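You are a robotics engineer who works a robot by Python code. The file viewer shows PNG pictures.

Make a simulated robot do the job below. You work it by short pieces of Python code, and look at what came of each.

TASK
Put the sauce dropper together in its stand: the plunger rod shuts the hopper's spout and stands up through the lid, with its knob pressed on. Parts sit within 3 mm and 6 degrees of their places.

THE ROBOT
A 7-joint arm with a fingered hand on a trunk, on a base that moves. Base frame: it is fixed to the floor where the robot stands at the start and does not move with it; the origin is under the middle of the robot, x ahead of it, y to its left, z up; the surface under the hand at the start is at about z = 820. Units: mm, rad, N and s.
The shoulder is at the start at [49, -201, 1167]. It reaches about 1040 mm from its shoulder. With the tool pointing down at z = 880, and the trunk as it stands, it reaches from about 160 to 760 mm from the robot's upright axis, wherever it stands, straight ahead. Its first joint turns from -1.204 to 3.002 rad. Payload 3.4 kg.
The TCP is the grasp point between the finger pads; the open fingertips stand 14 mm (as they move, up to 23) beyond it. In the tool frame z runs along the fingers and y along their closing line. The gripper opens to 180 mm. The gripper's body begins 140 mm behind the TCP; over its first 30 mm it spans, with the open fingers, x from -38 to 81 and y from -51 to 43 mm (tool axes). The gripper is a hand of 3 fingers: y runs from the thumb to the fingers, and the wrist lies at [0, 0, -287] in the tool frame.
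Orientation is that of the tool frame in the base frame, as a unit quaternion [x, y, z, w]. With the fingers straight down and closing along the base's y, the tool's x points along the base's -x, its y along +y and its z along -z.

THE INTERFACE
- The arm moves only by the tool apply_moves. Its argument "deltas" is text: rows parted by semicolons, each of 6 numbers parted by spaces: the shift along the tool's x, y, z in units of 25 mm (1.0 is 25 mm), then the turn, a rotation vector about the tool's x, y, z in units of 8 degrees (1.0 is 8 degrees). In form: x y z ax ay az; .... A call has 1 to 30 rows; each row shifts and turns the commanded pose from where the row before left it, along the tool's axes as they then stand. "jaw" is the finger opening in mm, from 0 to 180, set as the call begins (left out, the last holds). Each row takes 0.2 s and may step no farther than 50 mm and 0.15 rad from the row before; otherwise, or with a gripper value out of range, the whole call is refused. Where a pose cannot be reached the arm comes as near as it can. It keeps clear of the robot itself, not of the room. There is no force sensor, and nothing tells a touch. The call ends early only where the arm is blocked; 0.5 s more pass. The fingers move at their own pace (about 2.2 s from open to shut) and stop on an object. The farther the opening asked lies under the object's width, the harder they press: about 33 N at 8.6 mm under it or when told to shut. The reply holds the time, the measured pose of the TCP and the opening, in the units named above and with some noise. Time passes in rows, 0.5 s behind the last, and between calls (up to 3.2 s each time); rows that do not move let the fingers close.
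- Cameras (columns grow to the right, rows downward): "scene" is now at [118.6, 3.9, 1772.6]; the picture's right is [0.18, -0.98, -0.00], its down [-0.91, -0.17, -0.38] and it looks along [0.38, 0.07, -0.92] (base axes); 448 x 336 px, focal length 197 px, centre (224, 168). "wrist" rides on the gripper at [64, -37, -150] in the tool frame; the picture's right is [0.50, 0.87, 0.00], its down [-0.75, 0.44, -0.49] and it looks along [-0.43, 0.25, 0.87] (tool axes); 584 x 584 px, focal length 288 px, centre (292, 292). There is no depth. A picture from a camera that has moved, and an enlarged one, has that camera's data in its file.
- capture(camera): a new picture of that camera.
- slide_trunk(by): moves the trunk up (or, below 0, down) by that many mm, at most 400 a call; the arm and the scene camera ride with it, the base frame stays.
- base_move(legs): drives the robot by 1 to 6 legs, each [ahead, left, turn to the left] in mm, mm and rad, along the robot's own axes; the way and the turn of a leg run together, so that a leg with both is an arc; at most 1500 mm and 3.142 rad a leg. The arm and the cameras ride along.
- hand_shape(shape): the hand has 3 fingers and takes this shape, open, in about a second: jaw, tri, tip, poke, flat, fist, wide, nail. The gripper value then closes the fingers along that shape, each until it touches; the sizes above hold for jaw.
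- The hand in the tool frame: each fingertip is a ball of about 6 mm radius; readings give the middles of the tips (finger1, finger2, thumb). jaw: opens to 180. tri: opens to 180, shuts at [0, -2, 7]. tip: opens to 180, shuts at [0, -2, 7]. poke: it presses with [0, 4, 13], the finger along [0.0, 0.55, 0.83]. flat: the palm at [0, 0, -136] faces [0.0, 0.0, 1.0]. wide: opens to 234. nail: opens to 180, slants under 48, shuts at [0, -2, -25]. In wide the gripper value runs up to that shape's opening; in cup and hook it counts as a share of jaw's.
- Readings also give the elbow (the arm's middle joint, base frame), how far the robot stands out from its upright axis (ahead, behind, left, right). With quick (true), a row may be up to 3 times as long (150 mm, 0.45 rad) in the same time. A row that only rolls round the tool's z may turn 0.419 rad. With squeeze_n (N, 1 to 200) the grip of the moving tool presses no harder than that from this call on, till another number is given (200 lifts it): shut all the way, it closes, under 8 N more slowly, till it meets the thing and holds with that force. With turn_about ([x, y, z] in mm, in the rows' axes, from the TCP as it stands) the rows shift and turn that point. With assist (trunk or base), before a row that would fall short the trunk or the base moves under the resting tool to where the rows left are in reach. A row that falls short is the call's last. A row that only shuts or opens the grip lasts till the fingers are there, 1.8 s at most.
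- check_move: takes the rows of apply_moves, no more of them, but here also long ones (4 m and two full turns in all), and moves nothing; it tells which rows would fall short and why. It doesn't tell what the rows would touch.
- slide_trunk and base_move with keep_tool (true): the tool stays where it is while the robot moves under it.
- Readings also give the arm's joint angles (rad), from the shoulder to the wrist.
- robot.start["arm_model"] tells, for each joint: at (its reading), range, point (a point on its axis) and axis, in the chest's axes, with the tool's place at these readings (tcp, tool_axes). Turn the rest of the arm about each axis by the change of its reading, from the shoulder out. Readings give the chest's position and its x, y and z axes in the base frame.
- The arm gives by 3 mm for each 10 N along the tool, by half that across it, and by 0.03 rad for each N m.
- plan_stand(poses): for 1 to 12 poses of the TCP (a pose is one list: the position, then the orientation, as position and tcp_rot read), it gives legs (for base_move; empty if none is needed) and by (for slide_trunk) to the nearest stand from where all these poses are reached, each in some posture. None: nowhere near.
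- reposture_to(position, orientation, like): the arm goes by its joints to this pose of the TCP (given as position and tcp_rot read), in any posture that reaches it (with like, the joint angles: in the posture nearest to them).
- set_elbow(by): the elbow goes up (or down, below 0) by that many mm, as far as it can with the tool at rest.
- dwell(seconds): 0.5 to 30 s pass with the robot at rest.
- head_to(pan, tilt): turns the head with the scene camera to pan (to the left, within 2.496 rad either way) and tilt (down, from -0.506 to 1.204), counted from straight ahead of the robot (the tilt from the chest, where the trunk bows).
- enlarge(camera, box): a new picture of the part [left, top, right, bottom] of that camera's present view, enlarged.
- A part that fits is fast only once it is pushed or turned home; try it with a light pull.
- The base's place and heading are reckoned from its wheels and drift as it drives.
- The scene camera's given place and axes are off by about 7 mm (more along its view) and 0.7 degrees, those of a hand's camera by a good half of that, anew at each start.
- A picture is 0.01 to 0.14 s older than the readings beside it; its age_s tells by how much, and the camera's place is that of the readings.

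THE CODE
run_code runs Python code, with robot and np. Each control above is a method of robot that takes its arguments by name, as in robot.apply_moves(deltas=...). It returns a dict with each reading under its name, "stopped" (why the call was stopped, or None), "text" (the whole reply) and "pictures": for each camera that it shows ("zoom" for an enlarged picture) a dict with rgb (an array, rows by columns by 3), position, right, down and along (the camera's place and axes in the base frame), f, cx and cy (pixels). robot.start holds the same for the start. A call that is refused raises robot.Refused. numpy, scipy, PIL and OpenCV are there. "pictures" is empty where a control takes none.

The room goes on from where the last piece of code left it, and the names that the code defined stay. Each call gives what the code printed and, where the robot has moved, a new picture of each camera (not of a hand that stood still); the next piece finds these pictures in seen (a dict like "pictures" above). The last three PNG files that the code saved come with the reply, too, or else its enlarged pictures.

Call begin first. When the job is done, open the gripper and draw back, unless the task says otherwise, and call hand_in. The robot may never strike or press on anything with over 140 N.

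Request:
begin()

```text
The code runs in /workdir/runs/start0.
clock: 0.0
position: [394.3, -204.4, 1167.6]
tcp_rot: [0.0, 1.0, 0.001, -0.001]
opening: 179.9
shape: jaw
fingertips: [[82.8, 48.5, 7.0], [-82.8, 47.3, 6.3], [-0.2, -95.9, 7.1]]
joint angles: [0.044, 2.567, 0.323, 1.929, -0.572, 1.391, 2.035]
elbow: [95.1, -400.5, 1495.7]
trunk travel left (down, up): [-275.0, 267.0]
robot x, y, heading: [-3.9, -0.8, -0.001]
stands out: [486.0, 256.0, 239.0, 490.0]
chest position: [30.2, -4.5, 1168.3]
chest axes: [[0.9952, 0.0004, -0.0979], [0.0, 1.0, 0.0041], [0.0979, -0.0041, 0.9952]]
head pan, tilt: [0.185, 1.176]
at 0 s; pictures: scene, wrist
```

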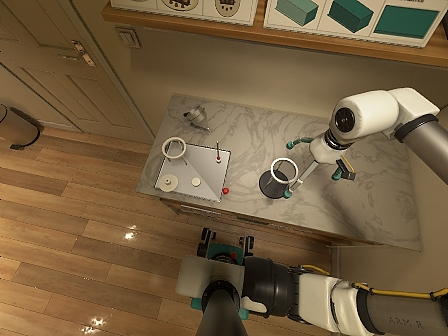

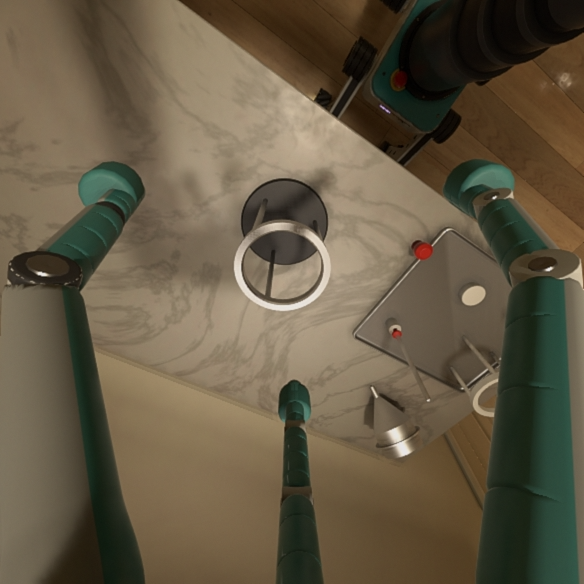

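```python
import numpy as np, json
from PIL import Image
print({k:v for k,v in robot.start.items() if k not in('pictures','text')})
for c,p in robot.start['pictures'].items():
    print(c,{k:v for k,v in p.items() if k!='rgb'})
r=robot.enlarge(camera='scene',box=[140,95,250,205])
Image.fromarray(r['pictures']['zoom']['rgb']).save('a.png')
print(r['pictures']['zoom']['rgb'].shape)
r=robot.enlarge(camera='scene',box=[235,130,325,220])
Image.fromarray(r['pictures']['zoom']['rgb']).save('b.png')
r=robot.enlarge(camera='wrist',box=[330,220,530,480])
Image.fromarray(r['pictures']['zoom']['rgb']).save('c.png')
```

```text
{'stopped': None, 'clock': 0.0, 'position': [394.3, -204.4, 1167.6], 'tcp_rot': [0.0, 1.0, 0.001, -0.001], 'opening': 179.9, 'shape': 'jaw', 'fingertips': [[82.8, 48.5, 7.0], [-82.8, 47.3, 6.3], [-0.2, -95.9, 7.1]], 'joint angles': [0.044, 2.567, 0.323, 1.929, -0.572, 1.391, 2.035], 'elbow': [95.1, -400.5, 1495.7], 'trunk travel left (down, up)': [-275.0, 267.0], 'robot x, y, heading': [-3.9, -0.8, -0.001], 'stands out': [486.0, 256.0, 239.0, 490.0], 'chest position': [30.2, -4.5, 1168.3], 'chest axes': [[0.9952, 0.0004, -0.0979], [0.0, 1.0, 0.0041], [0.0979, -0.0041, 0.9952]], 'head pan, tilt': [0.185, 1.176], 'arm_model': {'at': [0.04346, 2.56755, 0.32358, 1.92859, -0.57212, 1.39138, 2.03505], 'range': [[-1.15192, 2.96706], [-0.40143, 2.56563], [-2.56563, 2.56563], [0.03491, 2.51327], [-2.86234, 2.86234], [-2.00713, 2.00713], [-3.00197, 3.00197]], 'point': [[17.4, -121.2, 0.9], [17.3, -196.1, 1.2], [12.9, -258.4, 98.3], [32.6, -395.2, 331.7], [143.6, -358.5, 348.8], [329.8, -193.0, 323.0], [335.3, -193.3, 268.2]], 'axis': [[-0.0004, -1.0, 0.0041], [-0.999, 0.0002, -0.0457], [-0.0386, -0.5396, 0.841], [-0.3408, 0.7983, 0.4966], [0.8934, 0.4395, -0.0934], [-0.4451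, 0.8941, -0.0498], [0.0987, -0.0062, -0.9951]], 'slides': [False, False, False, False, False, False, False], 'tcp': [358.2, -194.8, 37.2], 'tool_axes': [[-0.9951, -0.0001, -0.0987], [0.0005, 1.0, -0.0062], [0.0987, -0.0062, -0.9951]]}}
scene {'position': array([ 118.6,    3.9, 1772.6]), 'right': array([ 0.1845, -0.9828, -0.0045]), 'down': array([-0.9082, -0.1687, -0.3831]), 'along': array([ 0.3758,  0.0747, -0.9237]), 'f': 197.4, 'cx': 224.0, 'cy': 168.0, 'age_s': 0.037}
wrist {'position': array([ 328.9, -242.1, 1318.3]), 'right': array([-0.4998,  0.8662,  0.0027]), 'down': array([0.7546, 0.4339, 0.4921]), 'along': array([ 0.4251,  0.248 , -0.8705]), 'f': 288.0, 'cx': 292.0, 'cy': 292.0, 'age_s': 0.038}
(336, 448, 3)
at 0 s; pictures: a.png, b.png, c.png
```

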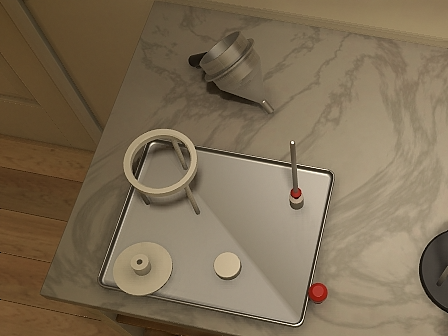

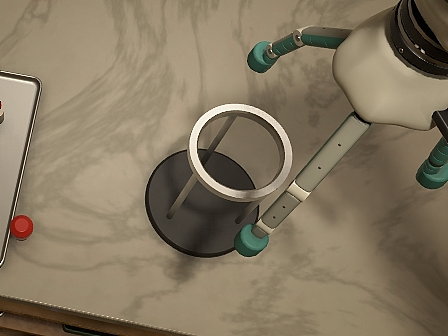

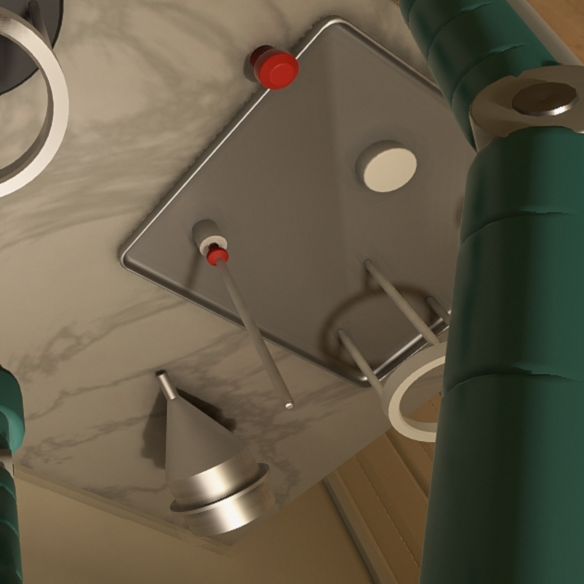

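```python
def zoom(cam,box,name,scale=2):
    r=robot.enlarge(camera=cam,box=box)
    p=r['pictures']['zoom']
    im=Image.fromarray(p['rgb'])
    if scale!=1: im=im.resize((int(im.width*scale),int(im.height*scale)),Image.LANCZOS)
    im.save(name)
    return p
zoom('scene',[170,95,226,137],'a.png')
zoom('scene',[150,130,240,205],'b.png')
zoom('scene',[100,0,448,60],'c.png')
```

```text
at 0 s; pictures: a.png, b.png, c.png
```

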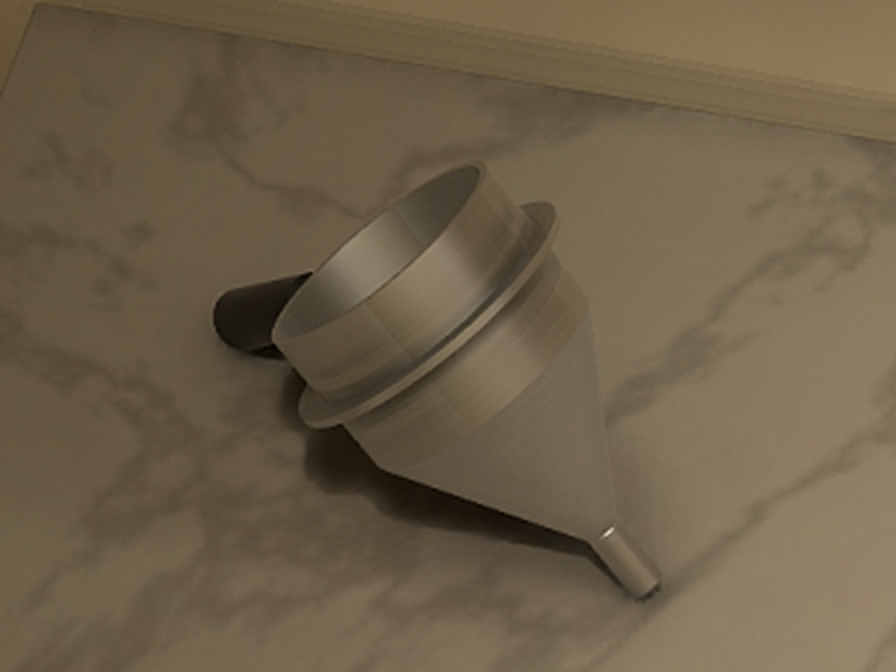

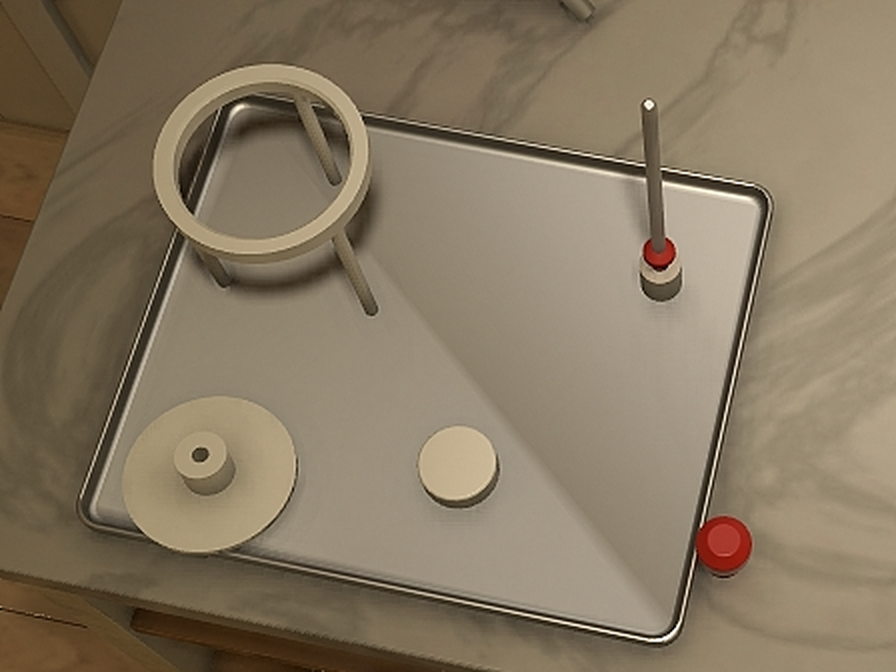

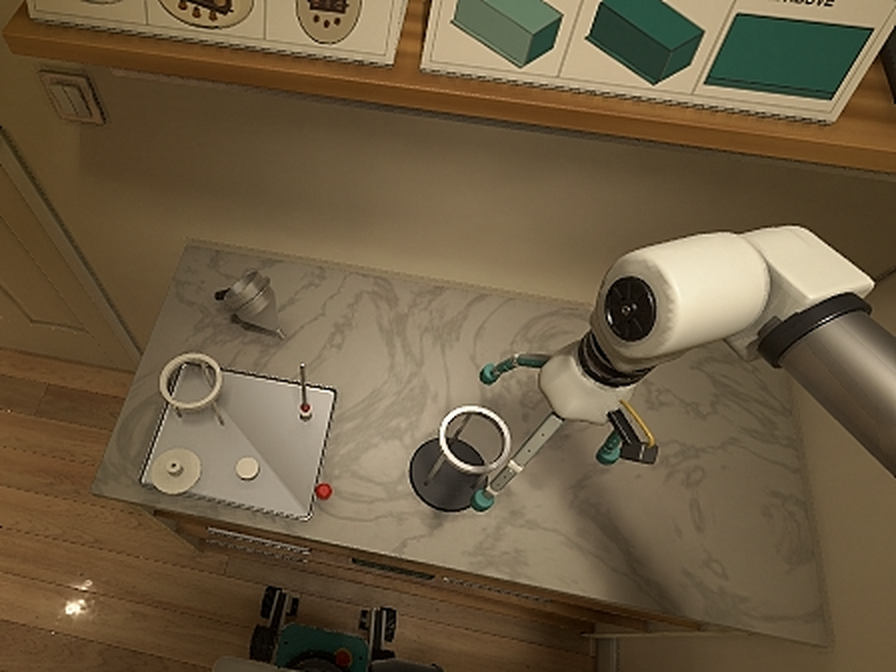

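```python
from scipy.spatial.transform import Rotation as Rot
def ray(p,u,v):
    d=p['along']+p['right']*(u-p['cx'])/p['f']+p['down']*(v-p['cy'])/p['f']
    return np.array(p['position'],float),d/np.linalg.norm(d)
def onz(p,u,v,z):
    o,d=ray(p,u,v); return o+d*(z-o[2])/d[2]
def proj(p,X):
    X=np.asarray(X,float)-p['position']
    z=X@p['along']
    return np.stack([p['cx']+p['f']*(X@p['right'])/z,p['cy']+p['f']*(X@p['down'])/z],-1)
def tri(obs):
    A=np.zeros((3,3));b=np.zeros(3)
    for p,u,v in obs:
        o,d=ray(p,u,v);M=np.eye(3)-np.outer(d,d);A+=M;b+=M@o
    X=np.linalg.solve(A,b)
    return X,[np.round(proj(p,X)-[u,v],1) for p,u,v in obs]
S=robot.start['pictures']['scene'];W=robot.start['pictures']['wrist']
np.set_printoptions(precision=1,suppress=True)
for n,uv in dict(cFL=(137,192),cBL=(174,94),cFR=(421,251),cBR=(404,122),stand=(275,185),knob=(226,191),disc=(196,182),lid=(168,183),rodbase=(219,161),spout=(210,131),handle=(184,115)).items():
    print(n,onz(S,*uv,820))
print(tri([(S,284.5,171),(W,282,266)]))
print(tri([(S,226,190.5),(W,424,251)]))
print(tri([(S,217.5,142),(W,429,400)]))
print(tri([(S,218.5,158.5),(W,397,333)]))
print(tri([(S,210.7,131.7),(W,373,386)]))
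print(robot.start['text'])
```

```text
cFL [299.7 483.3 820. ]
cBL [937.4 477.  820. ]
cFR [ 274.3 -850.6  820. ]
cBR [ 977.1 -884.7  820. ]
stand [ 462.  -188.8  820. ]
knob [386.   48.3 820. ]
disc [404.5 206.5 820. ]
lid [373.3 345.  820. ]
rodbase [540.8 114.4 820. ]
spout [714.8 200.8 820. ]
handle [795.1 374.7 820. ]
(array([ 456. , -182.4, 1015.2]), [array([-0.1,  0.7]), array([-1. ,  2.3])])
(array([375.3,  46.1, 856.5]), [array([0.1, 0.6]), array([-0.5,  1.7])])
(array([ 535.8,  115.1, 1022.2]), [array([-0.2,  0.7]), array([-0.9,  1.7])])
(array([531.1, 114.3, 864.2]), [array([-0.1,  0.6]), array([-0.7,  1.4])])
(array([698.7, 193.8, 831.5]), [array([-0.2,  0.8]), array([-1. ,  1.6])])
clock: 0.0
position: [394.3, -204.4, 1167.6]
tcp_rot: [0.0, 1.0, 0.001, -0.001]
opening: 179.9
shape: jaw
fingertips: [[82.8, 48.5, 7.0], [-82.8, 47.3, 6.3], [-0.2, -95.9, 7.1]]
joint angles: [0.044, 2.567, 0.323, 1.929, -0.572, 1.391, 2.035]
elbow: [95.1, -400.5, 1495.7]
trunk travel left (down, up): [-275.0, 267.0]
robot x, y, heading: [-3.9, -0.8, -0.001]
stands out: [486.0, 256.0, 239.0, 490.0]
chest position: [30.2, -4.5, 1168.3]
chest axes: [[0.9952, 0.0004, -0.0979], [0.0, 1.0, 0.0041], [0.0979, -0.0041, 0.9952]]
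head pan, tilt: [0.185, 1.176]
at 0 s; pictures: none, as the robot has not moved
```

```python
for uv in [(208,229),(249,237)]: print(onz(S,*uv,100))
st={'r':robot.start}
def upd(r):
    if 'position' in r: st['r']=r
    if r.get('stopped'): print('STOPPED:',r['stopped'])
    return r
def pose():
    r=st['r']; return np.array(r['position'],float),Rot.from_quat(r['tcp_rot']).as_matrix()
def fmt(rows): return '; '.join(' '.join('%.4f'%x for x in row) for row in rows)
def hold(jaw=None,n=1,**k):
    if jaw is not None: k['jaw']=jaw
    return upd(robot.apply_moves(deltas=fmt([[0]*6]*n),**k))
for sh in ['jaw','tri','tip']:
    r=upd(robot.hand_shape(shape=sh))
    for j in [140,100,60,30,10,0]:
        r=hold(j); print(sh,j,r['opening'],r['fingertips'],r['clock'])
print(r['text'])
```

```text
[247.4 168.  100. ]
[ 247.8 -168.   100. ]
jaw 140 141.1 [[66.0, 38.7, 6.9], [-65.1, 38.9, 7.1], [-0.2, -76.8, 8.0]] 3.2
jaw 100 98.3 [[49.3, 27.4, 7.2], [-49.5, 28.6, 7.3], [0.3, -56.1, 7.3]] 4.5
jaw 60 59.3 [[31.2, 18.3, 7.1], [-30.5, 18.3, 7.1], [-0.6, -36.4, 6.7]] 5.8
jaw 30 29.2 [[18.6, 10.0, 6.9], [-18.1, 9.8, 7.3], [-0.5, -20.7, 7.2]] 7.1
jaw 10 8.4 [[6.4, 3.9, 6.3], [-6.8, 3.9, 5.9], [-0.6, -8.9, 6.9]] 8.2
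jaw 0 0.0 [[3.0, 3.7, 7.4], [-3.2, 4.2, 7.3], [-0.3, -0.4, 5.2]] 9.2
tri 140 141.0 [[65.8, 38.2, 7.9], [-65.6, 38.8, 8.3], [0.8, -75.8, 7.4]] 11.4
tri 100 99.4 [[48.4, 28.7, 6.8], [-48.0, 28.0, 7.1], [0.4, -56.7, 7.0]] 12.9
tri 60 59.8 [[30.7, 18.2, 6.3], [-30.8, 18.3, 6.9], [-0.7, -36.4, 7.0]] 14.2
tri 30 27.4 [[17.3, 10.7, 6.1], [-17.0, 10.4, 6.9], [-0.1, -20.7, 7.2]] 15.5
tri 10 9.3 [[8.7, 5.9, 6.3], [-9.3, 6.4, 7.7], [0.2, -11.9, 6.6]] 16.9
tri 0 0.0 [[3.4, 3.4, 6.8], [-3.4, 3.6, 6.7], [-0.4, -1.3, 3.8]] 17.9
tip 140 141.5 [[65.0, 38.4, 7.9], [-66.3, 38.0, 7.6], [-0.2, -75.4, 8.3]] 20.1
tip 100 100.0 [[48.9, 28.9, 7.2], [-49.2, 27.6, 6.6], [0.4, -55.1, 7.5]] 21.6
tip 60 60.1 [[31.0, 17.8, 6.7], [-31.0, 17.7, 6.4], [-0.4, -36.2, 5.9]] 22.9
tip 30 28.9 [[18.1, 10.0, 7.1], [-17.1, 8.9, 6.9], [-0.2, -20.7, 6.1]] 24.1
tip 10 10.3 [[10.7, 5.9, 6.6], [-9.8, 5.6, 6.9], [-0.5, -11.3, 6.4]] 25.4
tip 0 0.1 [[2.4, 3.4, 6.9], [-3.8, 4.8, 7.0], [-0.2, -2.0, 5.9]] 26.5
clock: 26.5
position: [392.2, -203.0, 1168.7]
tcp_rot: [0.0, 1.0, 0.002, -0.001]
opening: 0.1
shape: tip
fingertips: [[2.4, 3.4, 6.9], [-3.8, 4.8, 7.0], [-0.2, -2.0, 5.9]]
joint angles: [0.045, 2.569, 0.326, 1.929, -0.567, 1.395, 2.035]
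elbow: [95.3, -402.5, 1494.1]
joints allow a turn about the tool's z of: [0.873, -5.585]
trunk travel left (down, up): [-275.0, 267.0]
robot x, y, heading: [-3.9, -0.8, -0.001]
stands out: [472.0, 256.0, 239.0, 489.0]
chest position: [30.2, -4.5, 1168.3]
chest axes: [[0.9952, 0.0004, -0.0979], [0.0, 1.0, 0.0041], [0.0979, -0.0041, 0.9952]]
head pan, tilt: [0.185, 1.176]
at 26 s; pictures: scene, wrist
```

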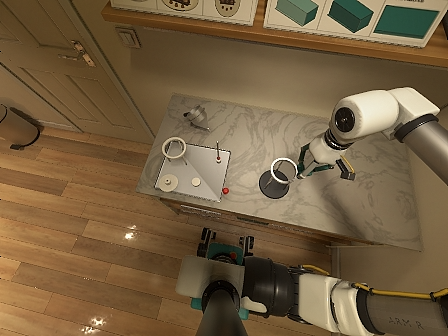

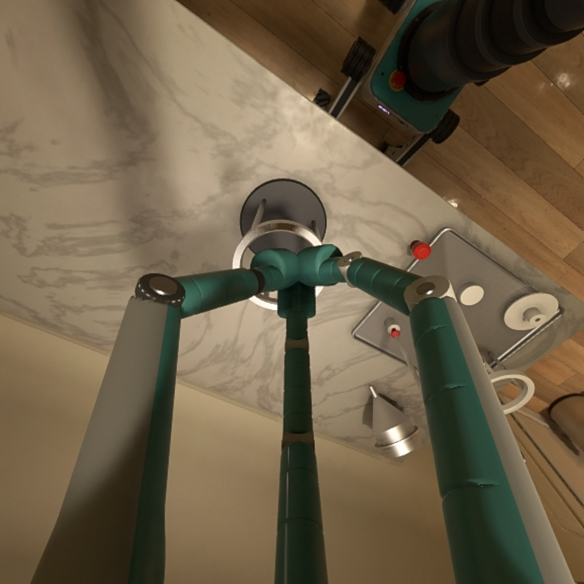

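```python
zoom('scene',[285,125,365,185],'a.png')
zoom('wrist',[220,210,380,370],'b.png',1.5)
r=upd(robot.hand_shape(shape='jaw')); r=hold(90)
zoom('scene',[285,125,365,185],'c.png')
```

```text
at 29 s; pictures: scene, wrist, a.png, b.png, c.png
```

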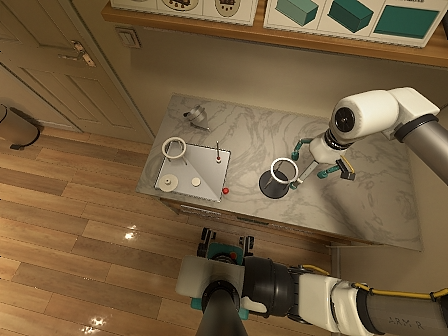

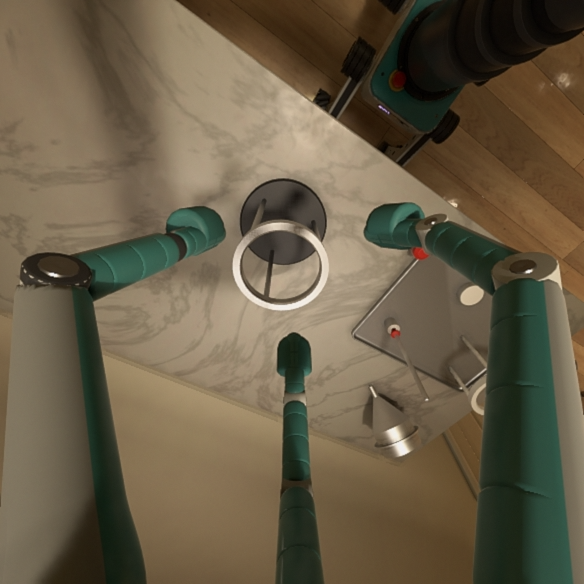

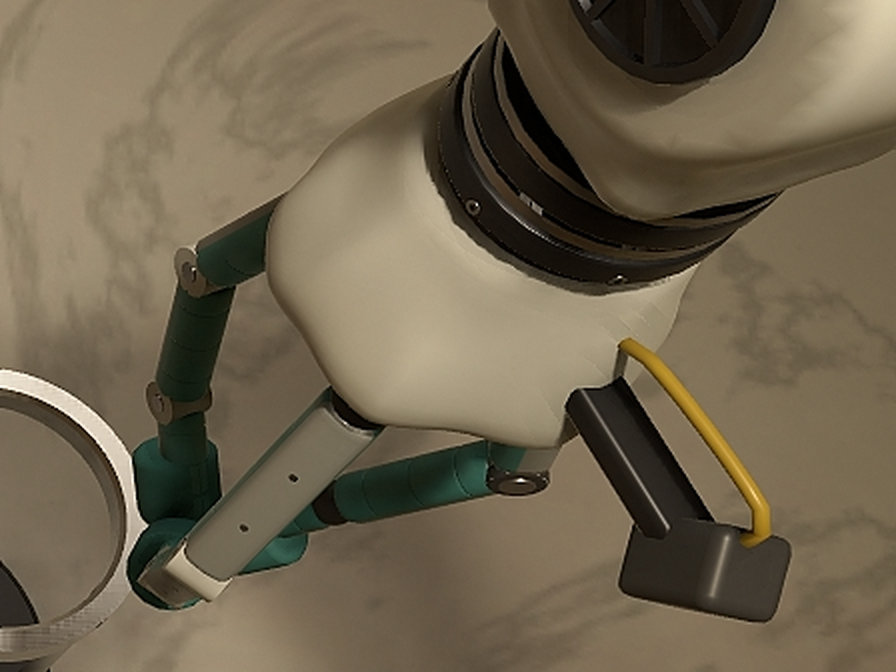

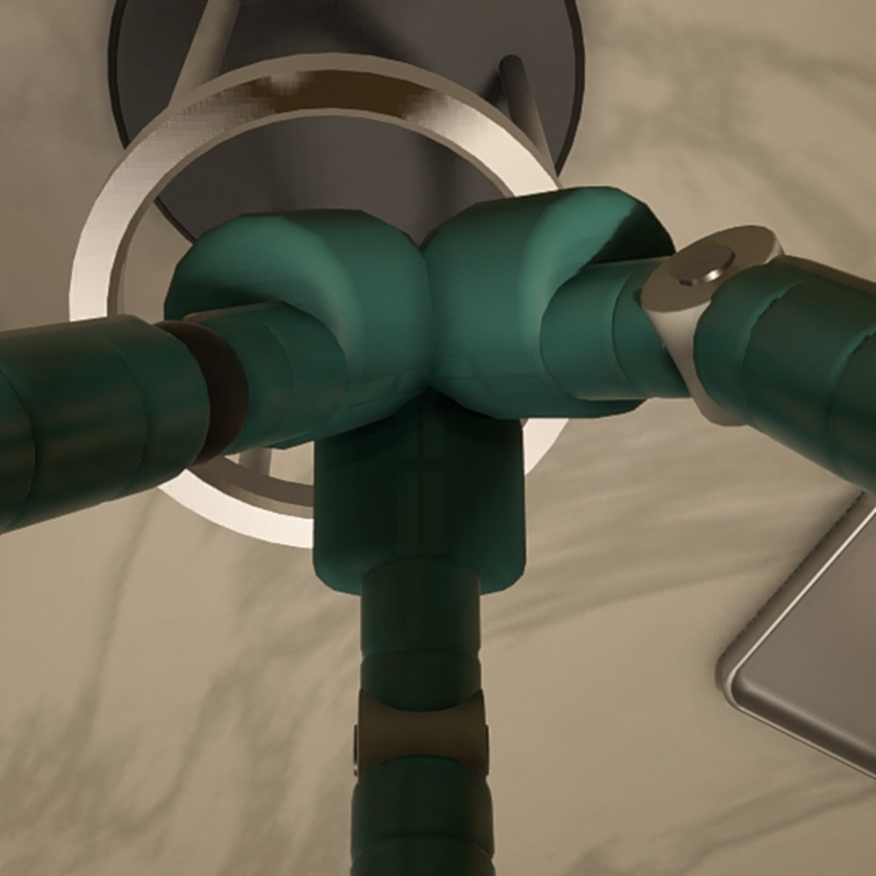

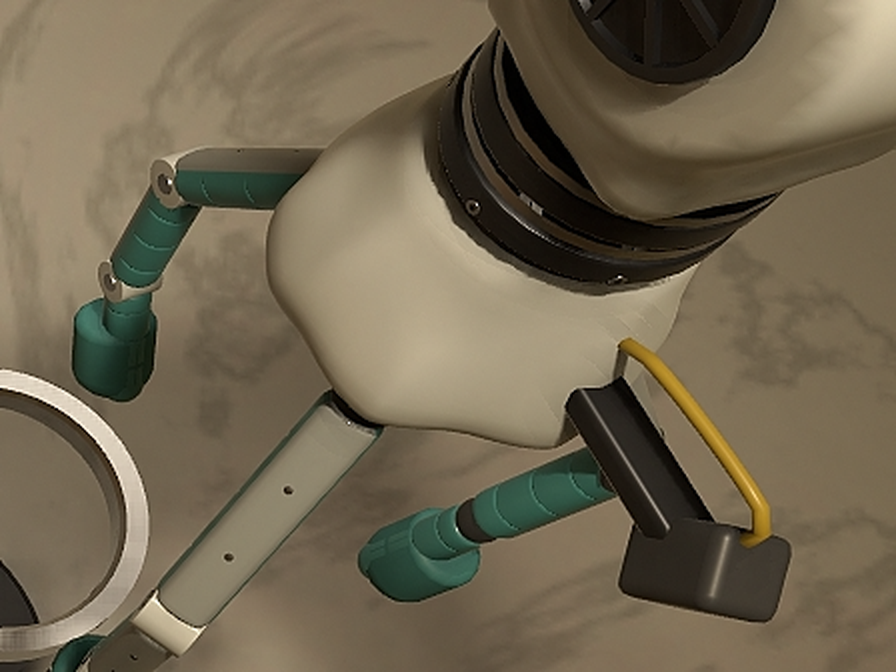

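```python
for i in range(5):
    r=upd(robot.capture(camera='wrist')); p=r['pictures']['wrist']; print(r.get('position'),r.get('tcp_rot'),p['position'],np.round(p['along'],4).tolist(),r.get('clock'))
print(r.keys())
print(robot.plan_stand(poses=[[750,280,880,0,1,0,0],[456,-183,1200,0,1,0,0],[375,46,850,0,1,0,0],[373,345,850,0,1,0,0]]))
```

```text
None None [ 327.5 -239.7 1319.8] [0.4247, 0.2488, -0.8704] None
None None [ 327.5 -239.7 1319.8] [0.4247, 0.2488, -0.8704] None
None None [ 327.5 -239.7 1319.8] [0.4247, 0.2488, -0.8704] None
None None [ 327.5 -239.7 1319.8] [0.4247, 0.2488, -0.8704] None
None None [ 327.5 -239.7 1319.8] [0.4247, 0.2488, -0.8704] None
dict_keys(['stopped', 'text', 'taken', 'pictures'])
{'stopped': None, 'text': 'legs: [[0.0, 225.0, 0.0], [0.0, 0.0, 0.262]]\nby: -100.0', 'legs': [[0.0, 225.0, 0.0], [0.0, 0.0, 0.262]], 'by': -100.0, 'pictures': {}}
at 29 s; pictures: scene, wrist
```

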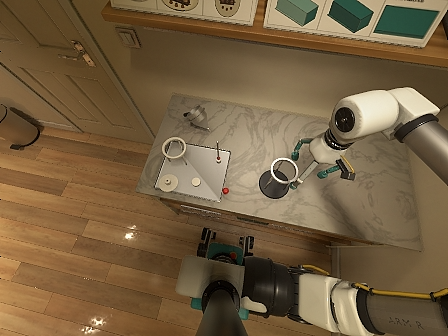

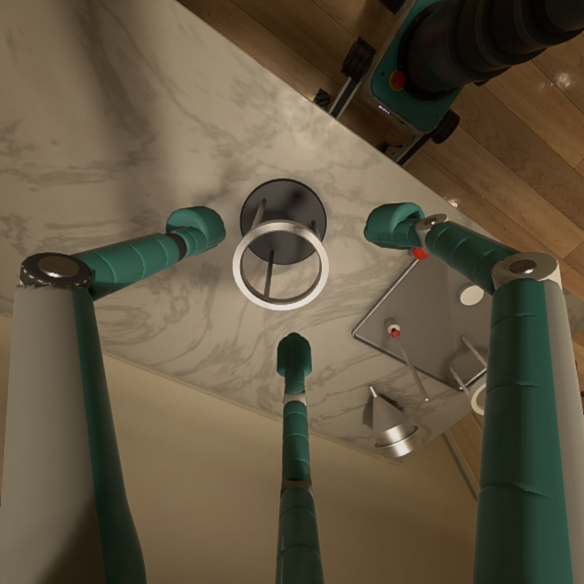

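```python
r=upd(robot.base_move(legs=[[0,350,0]])); print(r['text'])
r=upd(robot.head_to(pan=0.0,tilt=1.05)); print(r['text'])
```

```text
clock: 32.7
position: [392.2, 130.8, 1167.6]
tcp_rot: [0.005, 1.0, 0.006, -0.001]
opening: 89.4
shape: jaw
fingertips: [[44.3, 25.4, 7.3], [-43.5, 24.5, 7.7], [0.0, -50.5, 6.5]]
joint angles: [0.045, 2.567, 0.325, 1.929, -0.569, 1.393, 2.037]
elbow: [96.0, -56.8, 1495.2]
trunk travel left (down, up): [-275.0, 267.0]
robot x, y, heading: [2.6, 346.3, -0.003]
stands out: [472.0, 264.0, 261.0, 501.0]
chest position: [33.5, 332.8, 1167.8]
chest axes: [[0.9952, -0.0068, -0.098], [0.0079, 0.9999, 0.0116], [0.0979, -0.0124, 0.9951]]
head pan, tilt: [0.185, 1.176]
clock: 33.8
position: [391.7, 146.4, 1168.6]
tcp_rot: [0.004, 1.0, -0.002, -0.001]
opening: 89.4
shape: jaw
fingertips: [[44.3, 25.4, 7.3], [-43.5, 24.5, 7.7], [0.0, -50.5, 6.5]]
joint angles: [0.045, 2.574, 0.328, 1.93, -0.567, 1.393, 2.039]
elbow: [92.7, -52.8, 1496.3]
trunk travel left (down, up): [-275.0, 267.0]
robot x, y, heading: [2.0, 350.6, -0.007]
stands out: [472.0, 262.0, 262.0, 483.0]
chest position: [32.7, 346.2, 1168.7]
chest axes: [[0.9952, -0.0076, -0.0979], [0.0078, 1.0, 0.0014], [0.0979, -0.0021, 0.9952]]
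head pan, tilt: [0.002, 1.051]
at 34 s; pictures: scene, wrist
```

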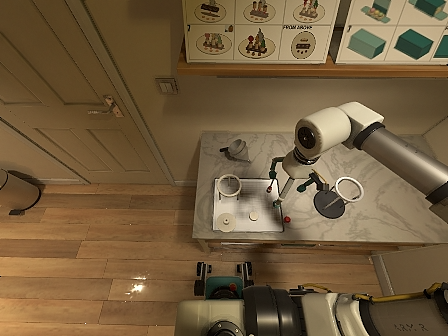

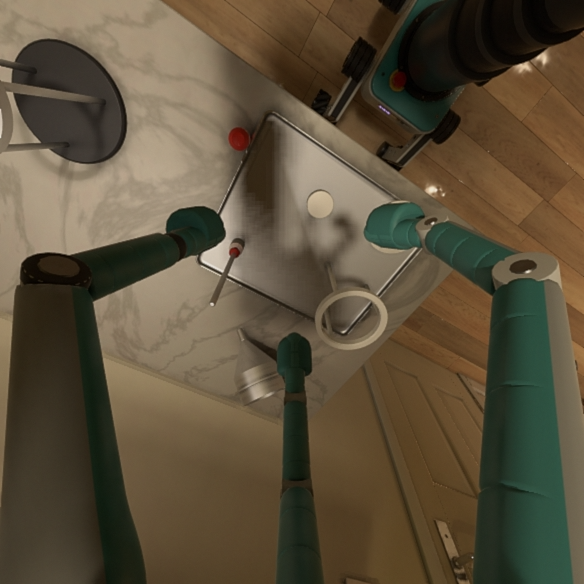

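```python
r=upd(robot.dwell(seconds=2))
S2=robot.capture(camera='scene')['pictures']['scene']
print(r['text'])
print(tri([(S,103,13),(S2,178,68)]),tri([(S,106,20),(S2,179,74)]))
print(tri([(S,174,94),(S2,202,131)]),tri([(S,137,192),(S2,192,238)]))
Z1=zoom('scene',[208,128,264,170],'a.png')
Z2=zoom('scene',[200,165,300,240],'b.png')
Z3=zoom('scene',[160,40,260,115],'c.png')
```

```text
clock: 35.8
position: [393.0, 139.2, 1168.8]
tcp_rot: [0.003, 1.0, 0.002, -0.001]
opening: 89.4
shape: jaw
fingertips: [[44.3, 25.4, 7.3], [-43.5, 24.5, 7.7], [0.0, -50.5, 6.5]]
joint angles: [0.049, 2.562, 0.319, 1.93, -0.572, 1.395, 2.033]
elbow: [95.0, -55.1, 1491.3]
trunk travel left (down, up): [-275.0, 267.0]
robot x, y, heading: [2.7, 345.0, -0.01]
stands out: [471.0, 262.0, 262.0, 491.0]
chest position: [31.8, 341.9, 1169.4]
chest axes: [[0.9952, -0.0076, -0.0979], [0.0079, 1.0, 0.0034], [0.0979, -0.0041, 0.9952]]
head pan, tilt: [0.002, 1.051]
(array([ 688.4,  476.2, 1411.6]), [array([-0. , -0.4]), array([0. , 0.4])]) (array([ 686.4,  476.7, 1393.2]), [array([-0. , -0.3]), array([0. , 0.3])])
(array([935. , 474.2, 827.5]), [array([ 0.1, -0.5]), array([-0. ,  0.5])]) (array([305.4, 494.3, 798.3]), [array([ 0.1, -0.3]), array([-0. ,  0.3])])
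at 36 s; pictures: scene, wrist, a.png, b.png, c.png
```

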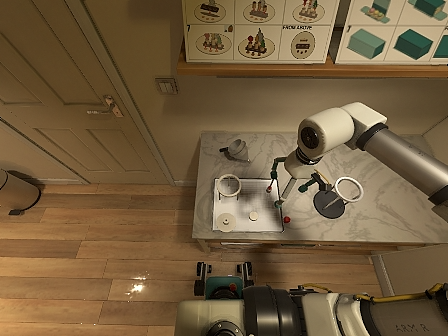

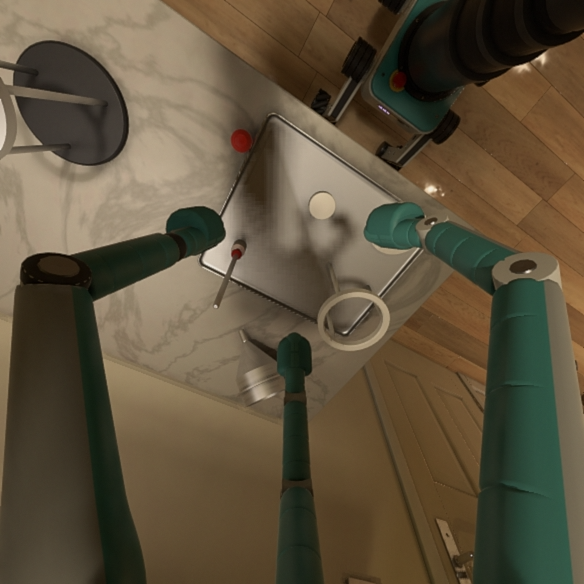

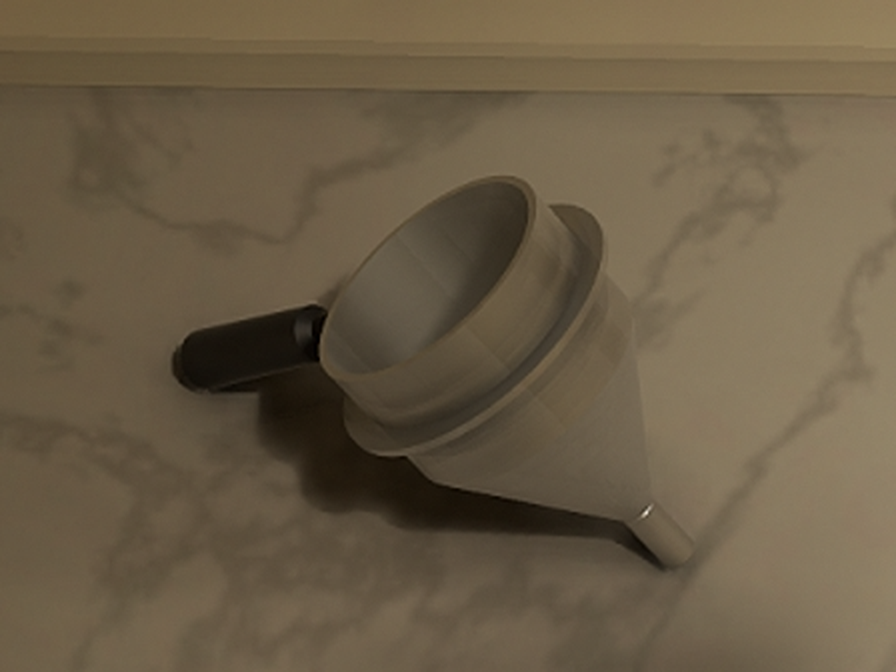

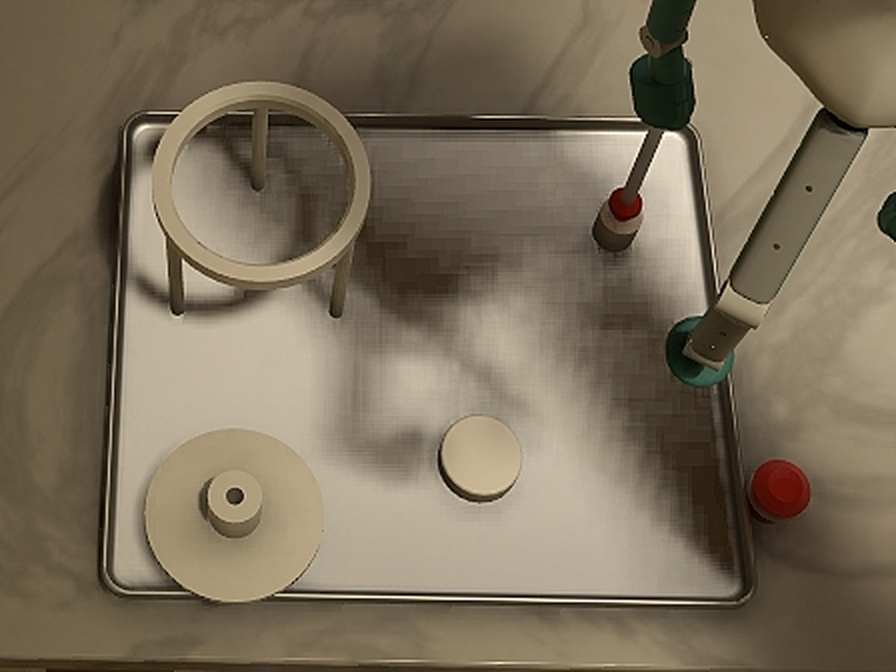

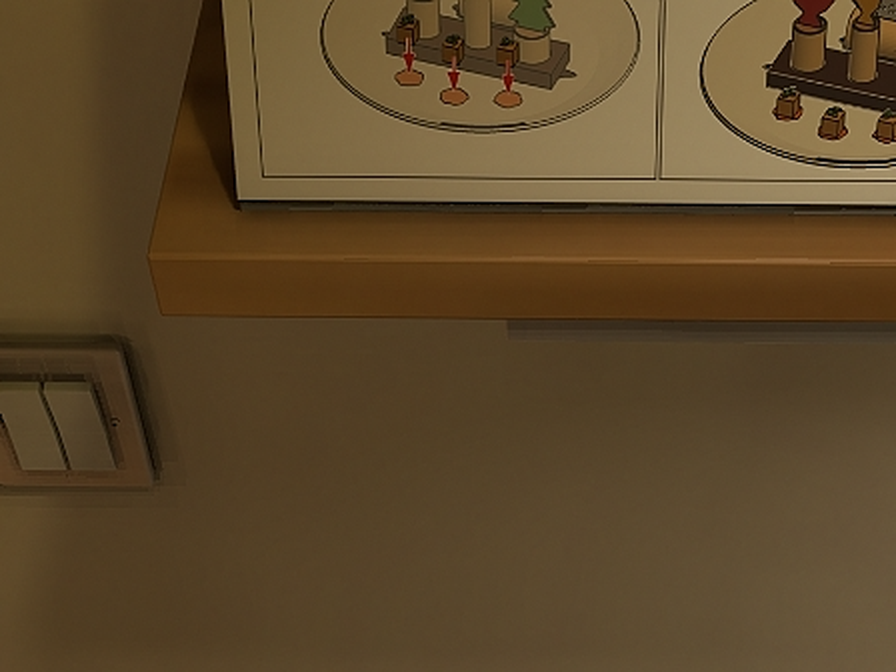

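```python
for i in range(8):
    r=upd(robot.dwell(seconds=1.0)); print(r['position'],r['tcp_rot'],r['robot x, y, heading'],r['chest position'],r['joint angles'])
print(robot.check_move(deltas='-11.6 3.6 5.7 0 0 0')['text'])
```

```text
[393.0, 139.7, 1168.9] [0.003, 1.0, 0.002, -0.001] [2.7, 345.1, -0.01] [31.8, 341.4, 1169.4] [0.047, 2.566, 0.323, 1.93, -0.571, 1.395, 2.035]
[393.0, 139.5, 1168.9] [0.003, 1.0, 0.002, -0.001] [2.7, 345.1, -0.01] [33.1, 341.8, 1168.7] [0.047, 2.566, 0.323, 1.93, -0.571, 1.395, 2.035]
[393.0, 139.6, 1168.9] [0.003, 1.0, 0.002, -0.001] [2.7, 345.1, -0.01] [33.1, 341.7, 1168.7] [0.047, 2.566, 0.323, 1.93, -0.571, 1.395, 2.035]
[393.0, 139.7, 1168.9] [0.003, 1.0, 0.002, -0.001] [2.7, 345.1, -0.01] [33.1, 341.7, 1168.7] [0.047, 2.566, 0.323, 1.93, -0.571, 1.395, 2.035]
[393.0, 139.6, 1168.9] [0.003, 1.0, 0.002, -0.001] [2.7, 345.1, -0.01] [33.1, 341.7, 1168.7] [0.047, 2.566, 0.323, 1.93, -0.571, 1.395, 2.035]
[393.0, 139.6, 1168.9] [0.003, 1.0, 0.002, -0.001] [2.7, 345.1, -0.01] [33.1, 341.7, 1168.7] [0.047, 2.566, 0.323, 1.93, -0.571, 1.395, 2.035]
[393.0, 139.6, 1168.9] [0.003, 1.0, 0.002, -0.001] [2.7, 345.1, -0.01] [33.1, 341.7, 1168.7] [0.047, 2.566, 0.323, 1.93, -0.571, 1.395, 2.035]
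[393.0, 139.6, 1168.9] [0.003, 1.0, 0.002, -0.001] [2.7, 345.1, -0.01] [33.1, 341.7, 1168.7] [0.047, 2.566, 0.323, 1.93, -0.571, 1.395, 2.035]
would fall short: row 1 (row 1: joint 1, 2 at its end (1 is at the shoulder); short by 75.0 mm and 0.0 rad; another posture of the arm reaches the last pose; with assist the robot looks for a place from which the rows are in reach)
fingertips at the last pose, as now bent (base frame): [[639.0, 253.0, 1018.0], [727.0, 251.0, 1019.0], [682.0, 176.0, 1018.0]]
at 44 s; pictures: scene, wrist
```

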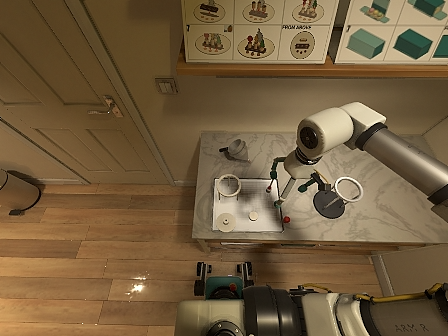

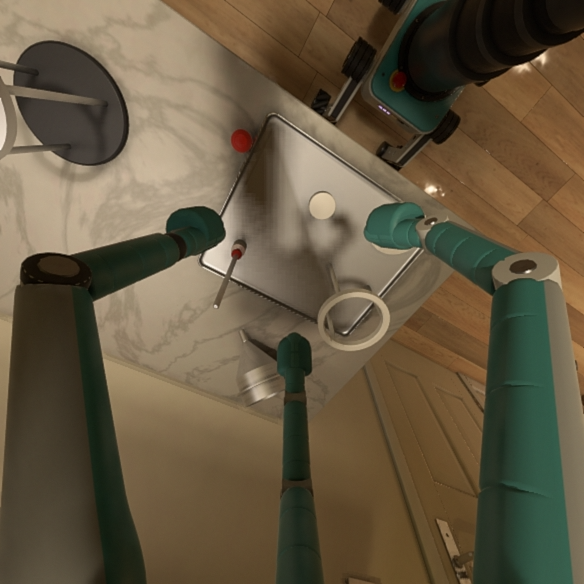

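```python
from scipy.optimize import least_squares
AM=robot.start['arm_model']
Q0=np.array(AM['at']);PT=np.array(AM['point']);AX=np.array(AM['axis']);AX/=np.linalg.norm(AX,axis=1)[:,None]
RNG=np.array(AM['range']);TCP0=np.array(AM['tcp']);TA0=np.array(AM['tool_axes']).T
u,_,vt=np.linalg.svd(TA0);TA0=u@vt
def chest():
    r=st['r'];A=np.array(r['chest axes']).T;u,_,vt=np.linalg.svd(A);return np.array(r['chest position']),u@vt
def rodr(a,t):
    K=np.array([[0,-a[2],a[1]],[a[2],0,-a[0]],[-a[1],a[0],0]]);return np.eye(3)+np.sin(t)*K+(1-np.cos(t))*K@K
def fk(q,ch=None,full=False):
    c,C=ch or chest()
    R=C.copy();t=c.copy();pts=[];axs=[]
    for i in range(7):
        pts.append(R@PT[i]+t);axs.append(R@AX[i])
        Ri=rodr(AX[i],q[i]-Q0[i]);ti=PT[i]-Ri@PT[i]
        t=R@ti+t;R=R@Ri
    if full: return R@TCP0+t,R@TA0,np.array(pts),np.array(axs)
    return R@TCP0+t,R@TA0
def ik(p,R,q0,ch=None,it=60,mar=0.03):
    q=np.clip(np.array(q0,float),RNG[:,0]+mar,RNG[:,1]-mar);ch=ch or chest()
    for k in range(it):
        pp,RR,pts,axs=fk(q,ch,True)
        e=np.r_[p-pp,300*Rot.from_matrix(R@RR.T).as_rotvec()]
        if np.linalg.norm(e)<0.3: return q,True
        J=np.vstack([np.cross(axs,pp-pts).T,300*axs.T])
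        free=np.ones(7,bool)
        for _ in range(3):
            Jf=J*free
            dq=Jf.T@np.linalg.solve(Jf@Jf.T+100*np.eye(6),e)
            bad=((q<=RNG[:,0]+mar+1e-6)&(dq<0))|((q>=RNG[:,1]-mar-1e-6)&(dq>0))
            if not bad.any():break
            free&=~bad
        m=np.abs(dq).max()
        if m>0.4:dq*=0.4/m
        q=np.clip(q+dq,RNG[:,0]+mar,RNG[:,1]-mar)
    return q,False
def margin(q): return np.minimum(q-RNG[:,0],RNG[:,1]-q).min()
def iks(p,R,n=40,ch=None,seed=0):
    rs=np.random.RandomState(seed);out=[]
    for i in range(n):
        q,ok=ik(np.array(p,float),R,rs.uniform(RNG[:,0],RNG[:,1]),ch)
        if ok and not any(np.abs(q-o).max()<0.3 for o in out): out.append(q)
    out.sort(key=lambda q:-margin(q));return out
def show(qs,ch=None,n=8):
    for q in qs[:n]:
        print(np.round(q,2).tolist(),'m%.2f'%margin(q),'elbow',fk(q,ch,True)[2][3])
RD=np.array([[-1,0,0],[0,1,0],[0,0,-1.]])
def Rz(d): return rodr(np.array([0,0,1.]),np.radians(d))
def Ry(d): return rodr(np.array([0,1,0.]),np.radians(d))
def Rx(d): return rodr(np.array([1,0,0.]),np.radians(d))
print(fk(st['r']['joint angles'])[0],pose()[0])
for p in [(640,220,1050),(456,-183,1100),(375,46,850),(373,345,850),(531,114,1000)]:
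    print(p);show(iks(p,RD),n=5)
```

```text
[ 390.1  143.8 1170.6] [ 393.   139.6 1168.9]
(640, 220, 1050)
[2.12, 0.49, -1.93, 1.17, -1.15, 1.6, 2.18] m0.40 elbow [ 370.   -12.8 1312.2]
[2.3, 0.42, -2.28, 1.2, -0.89, 1.44, 2.09] m0.28 elbow [ 352.3    8.1 1363. ]
[1.85, 0.54, -1.39, 1.57, 1.73, -1.85, -0.51] m0.16 elbow [ 387.2  -27.9 1235.6]
(456, -183, 1100)
[0.03, 2.05, 0.25, 1.77, 2.08, -1.63, -1.29] m0.38 elbow [  90.1 -191.8 1350.8]
[2.05, -0.16, 1.38, 1.78, 1.14, 1.73, -0.12] m0.24 elbow [ 403.1  174.8 1318.4]
[0.03, 2.36, -0.03, 1.74, 2.34, -1.37, -1.48] m0.21 elbow [  96.9 -126.6 1437.2]
[2.7, 0.04, 2.39, 1.52, -2.78, -1.21, -2.4] m0.08 elbow [ 265.5  107.3 1484.8]
[-0.03, 2.49, -0.39, 1.49, -0.56, 1.29, 1.19] m0.08 elbow [ 113.9  -98.6 1459.5]
(375, 46, 850)
[2.05, 1.36, -2.08, 2.17, -1.58, 1.42, 2.36] m0.34 elbow [ 150.9 -226.1 1192.5]
[1.19, 1.37, -1.14, 2.18, -1.66, 1.6, 2.34] m0.34 elbow [ 145.  -226.8 1131.5]
[0.81, 1.31, -0.7, 2.18, -1.72, 1.71, 2.33] m0.30 elbow [ 143.  -221.5 1092.8]
[-0.37, 2.49, -0.12, 2.2, -1.06, 0.59, 2.09] m0.08 elbow [ 212.3  -92.2 1424.1]
[-1.11, 1.78, 1.08, 2.17, -1.59, 1.42, 2.36] m0.04 elbow [ 150.7 -226.3 1190.9]
(373, 345, 850)
[2.74, -0.31, -2.48, 2.32, 2.8, -0.26, -0.53] m0.07 elbow [ 245.   278.6 1472.2]
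[1.16, 0.45, -1.22, 2.43, 1.35, -1.98, 0.27] m0.03 elbow [ 367.9    1.6 1004.1]
[2.32, 0.22, -2.37, 2.07, -1.15, 0.79, 2.97] m0.03 elbow [ 365.5   82.1 1379.2]
(531, 114, 1000)
[2.14, 0.91, -1.92, 1.67, -1.29, 1.58, 2.27] m0.43 elbow [ 282.7 -142.4 1275.2]
[-0.88, 2.23, 1.18, 2.04, 1.92, -1.5, -0.53] m0.27 elbow [ 267.9 -143.1 1301.2]
[2.43, 0.81, -2.35, 1.69, -1.09, 1.36, 2.19] m0.22 elbow [ 266.3 -119.2 1345.7]
[-0.59, 2.42, 0.58, 1.7, -0.96, 1.24, 2.11] m0.14 elbow [ 258.   -96.5 1383.8]
[1.52, 0.9, -1.04, 2.05, 1.68, -1.98, -0.43] m0.03 elbow [ 306.8 -141.  1144.1]
at 44 s; pictures: none, as the robot has not moved
```

```python
def quat(R): return Rot.from_matrix(R).as_quat().tolist()
def repost(p,R,like=None):
    k={} if like is None else {'like':[float(x) for x in like]}
    r=upd(robot.reposture_to(position=[float(x) for x in p],orientation=quat(R),**k)); return r
def rows_to(p0,R0,p1,R1,step=25,astep=0.1):
    rv=Rot.from_matrix(R0.T@R1).as_rotvec()
    n=int(max(1,np.ceil(np.linalg.norm(p1-p0)/step),np.ceil(np.linalg.norm(rv)/astep)))
    rows=[];R=R0.copy()
    for i in range(n):
        d=R.T@((p1-p0)/n)
        rows.append(np.r_[d/25,rv/n/np.radians(8)])
        R=R@Rot.from_rotvec(rv/n).as_matrix()
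    return rows
def rep():
    r=st['r'];print('pos',r['position'],'rot',r['tcp_rot'],'open',r['opening'],'q',r['joint angles'],'elbow',r['elbow'],'t',r['clock'])
def goto(p,R=None,step=25,astep=0.1,quiet=False,**k):
    p0,R0=pose();p=np.array(p,float);R=R0 if R is None else R
    rows=rows_to(p0,R0,p,R,step,astep)
    for i in range(0,len(rows),30):
        r=upd(robot.apply_moves(deltas=fmt(rows[i:i+30]),**k))
        if r['stopped']: break
    p1,R1=pose()
    if not quiet:
        print('err',p1-p,np.degrees(Rot.from_matrix(R1@R.T).as_rotvec()));rep()
    return r
def chk(p,R=None,step=25,astep=0.1):
    p0,R0=pose();p=np.array(p,float);R=R0 if R is None else R
    rows=rows_to(p0,R0,p,R,step,astep)
    if len(rows)>30: rows=rows_to(p0,R0,p,R,50,0.15)
    print(robot.check_move(deltas=fmt(rows))['text'])
qs=iks((500,150,1150),RD);show(qs)
r=repost((500,150,1150),RD,[2.1,0.9,-1.9,1.5,-1.2,1.7,2.2]);rep()
```

```text
[-0.63, 2.35, 1.26, 1.92, 2.22, -1.68, -0.52] m0.22 elbow [ 246.9 -109.8 1379. ]
[2.27, 0.81, -1.72, 1.58, -1.15, 1.85, 2.35] m0.15 elbow [ 286.8 -114.3 1325.8]
[2.75, 0.65, -2.47, 1.62, -0.79, 1.5, 2.12] m0.09 elbow [ 218.1  -71.6 1438.2]
[-1.08, 2.31, 1.84, 1.93, 2.05, -1.98, -0.34] m0.03 elbow [ 303.9 -120.4 1283.3]
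[-1.06, 2.33, 1.68, 1.57, -1.26, 1.98, 2.4] m0.03 elbow [ 309.6 -112.7 1287.8]
[2.06, 0.83, -1.3, 1.93, 2.05, -1.98, -0.34] m0.03 elbow [ 303.9 -120.4 1283.2]
[-0.34, 2.54, 0.59, 1.63, -0.73, 1.46, 2.07] m0.03 elbow [ 209.7  -60.4 1451.8]
[-0.31, 2.54, 0.81, 1.89, 2.43, -1.43, -0.73] m0.03 elbow [ 197.8  -55.9 1461.4]
pos [500.7, 149.7, 1150.0] rot [-0.001, 1.0, -0.001, -0.003] open 89.3 q [2.269, 0.801, -1.717, 1.578, -1.148, 1.861, 2.367] elbow [288.8, -110.5, 1327.1] t 49.4
at 49 s; pictures: scene, wrist
```

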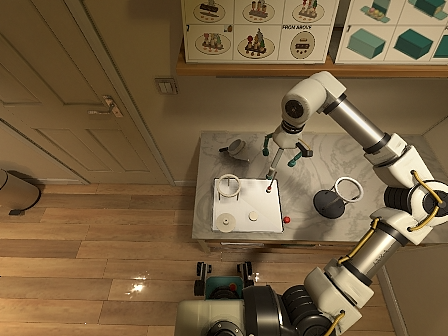

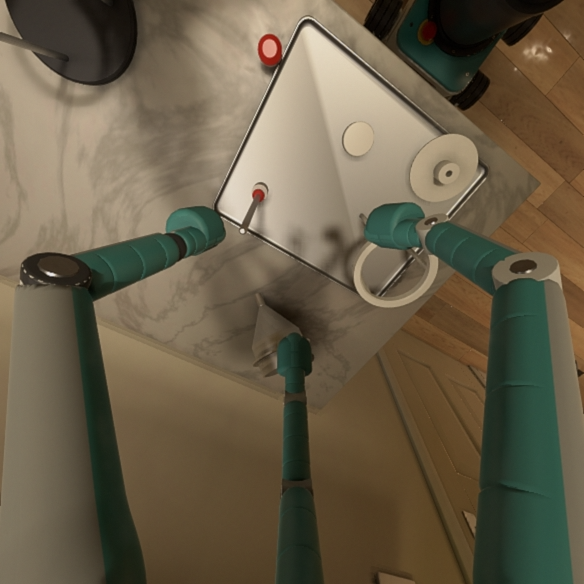

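```python
V={}
def snap(name,cam='wrist',wait=0.6):
    if wait: upd(robot.dwell(seconds=max(0.5,wait)))
    p=robot.capture(camera=cam)['pictures'][cam]
    p=dict(p);p['tp'],p['tR']=pose();p['cam']=cam;p['tips']=st['r']['fingertips'];V[name]=p
    return p
def save(p,name,scale=1.5):
    im=Image.fromarray(p['rgb']);im=im.resize((int(im.width*scale),int(im.height*scale)),Image.LANCZOS);im.save(name)
def zsnap(name,box,cam='wrist'):
    p=dict(robot.enlarge(camera=cam,box=[int(round(b)) for b in box])['pictures']['zoom']);p['tp'],p['tR']=pose();p['cam']=cam;V[name]=p;return p
def zat(name,X,half,cam='wrist',base=None):
    b=base or robot.capture(camera=cam)['pictures'][cam]
    u,v=proj(b,X);H,Wd=b['rgb'].shape[:2]
    u=np.clip(u,half,Wd-half);v=np.clip(v,half*H/Wd,H-half*H/Wd)
    return zsnap(name,[u-half,v-half*H/Wd,u+half,v+half*H/Wd],cam)
HC=np.array([770,280,870.])
hold(180)
snap('v0')
goto((600,230,1080),Ry(-15)@RD)
p=snap('v1');save(zat('h1',HC,90),'a.png')
goto((720,260,1010),Ry(-12)@RD)
p=snap('v2');save(zat('h2',HC,130),'b.png')
```

```text
err [-0.1  1.7  1.1] [ 0.1 -0.1 -0.1]
pos [599.9, 231.7, 1081.1] rot [0.001, 0.991, 0.001, 0.131] open 180.2 q [2.157, 0.656, -1.744, 1.592, -1.391, 1.532, 2.482] elbow [335.7, -65.7, 1321.3] t 53.2
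err [ 0.7 -1.6  0. ] [-0.1 -0.2 -0. ]
pos [720.7, 258.4, 1010.0] rot [0.0, 0.994, -0.001, 0.106] open 180.2 q [1.969, 0.412, -1.773, 1.105, -1.424, 1.461, 2.239] elbow [396.0, 16.6, 1272.8] t 55.8
at 56 s; pictures: scene, wrist, a.png, b.png
```

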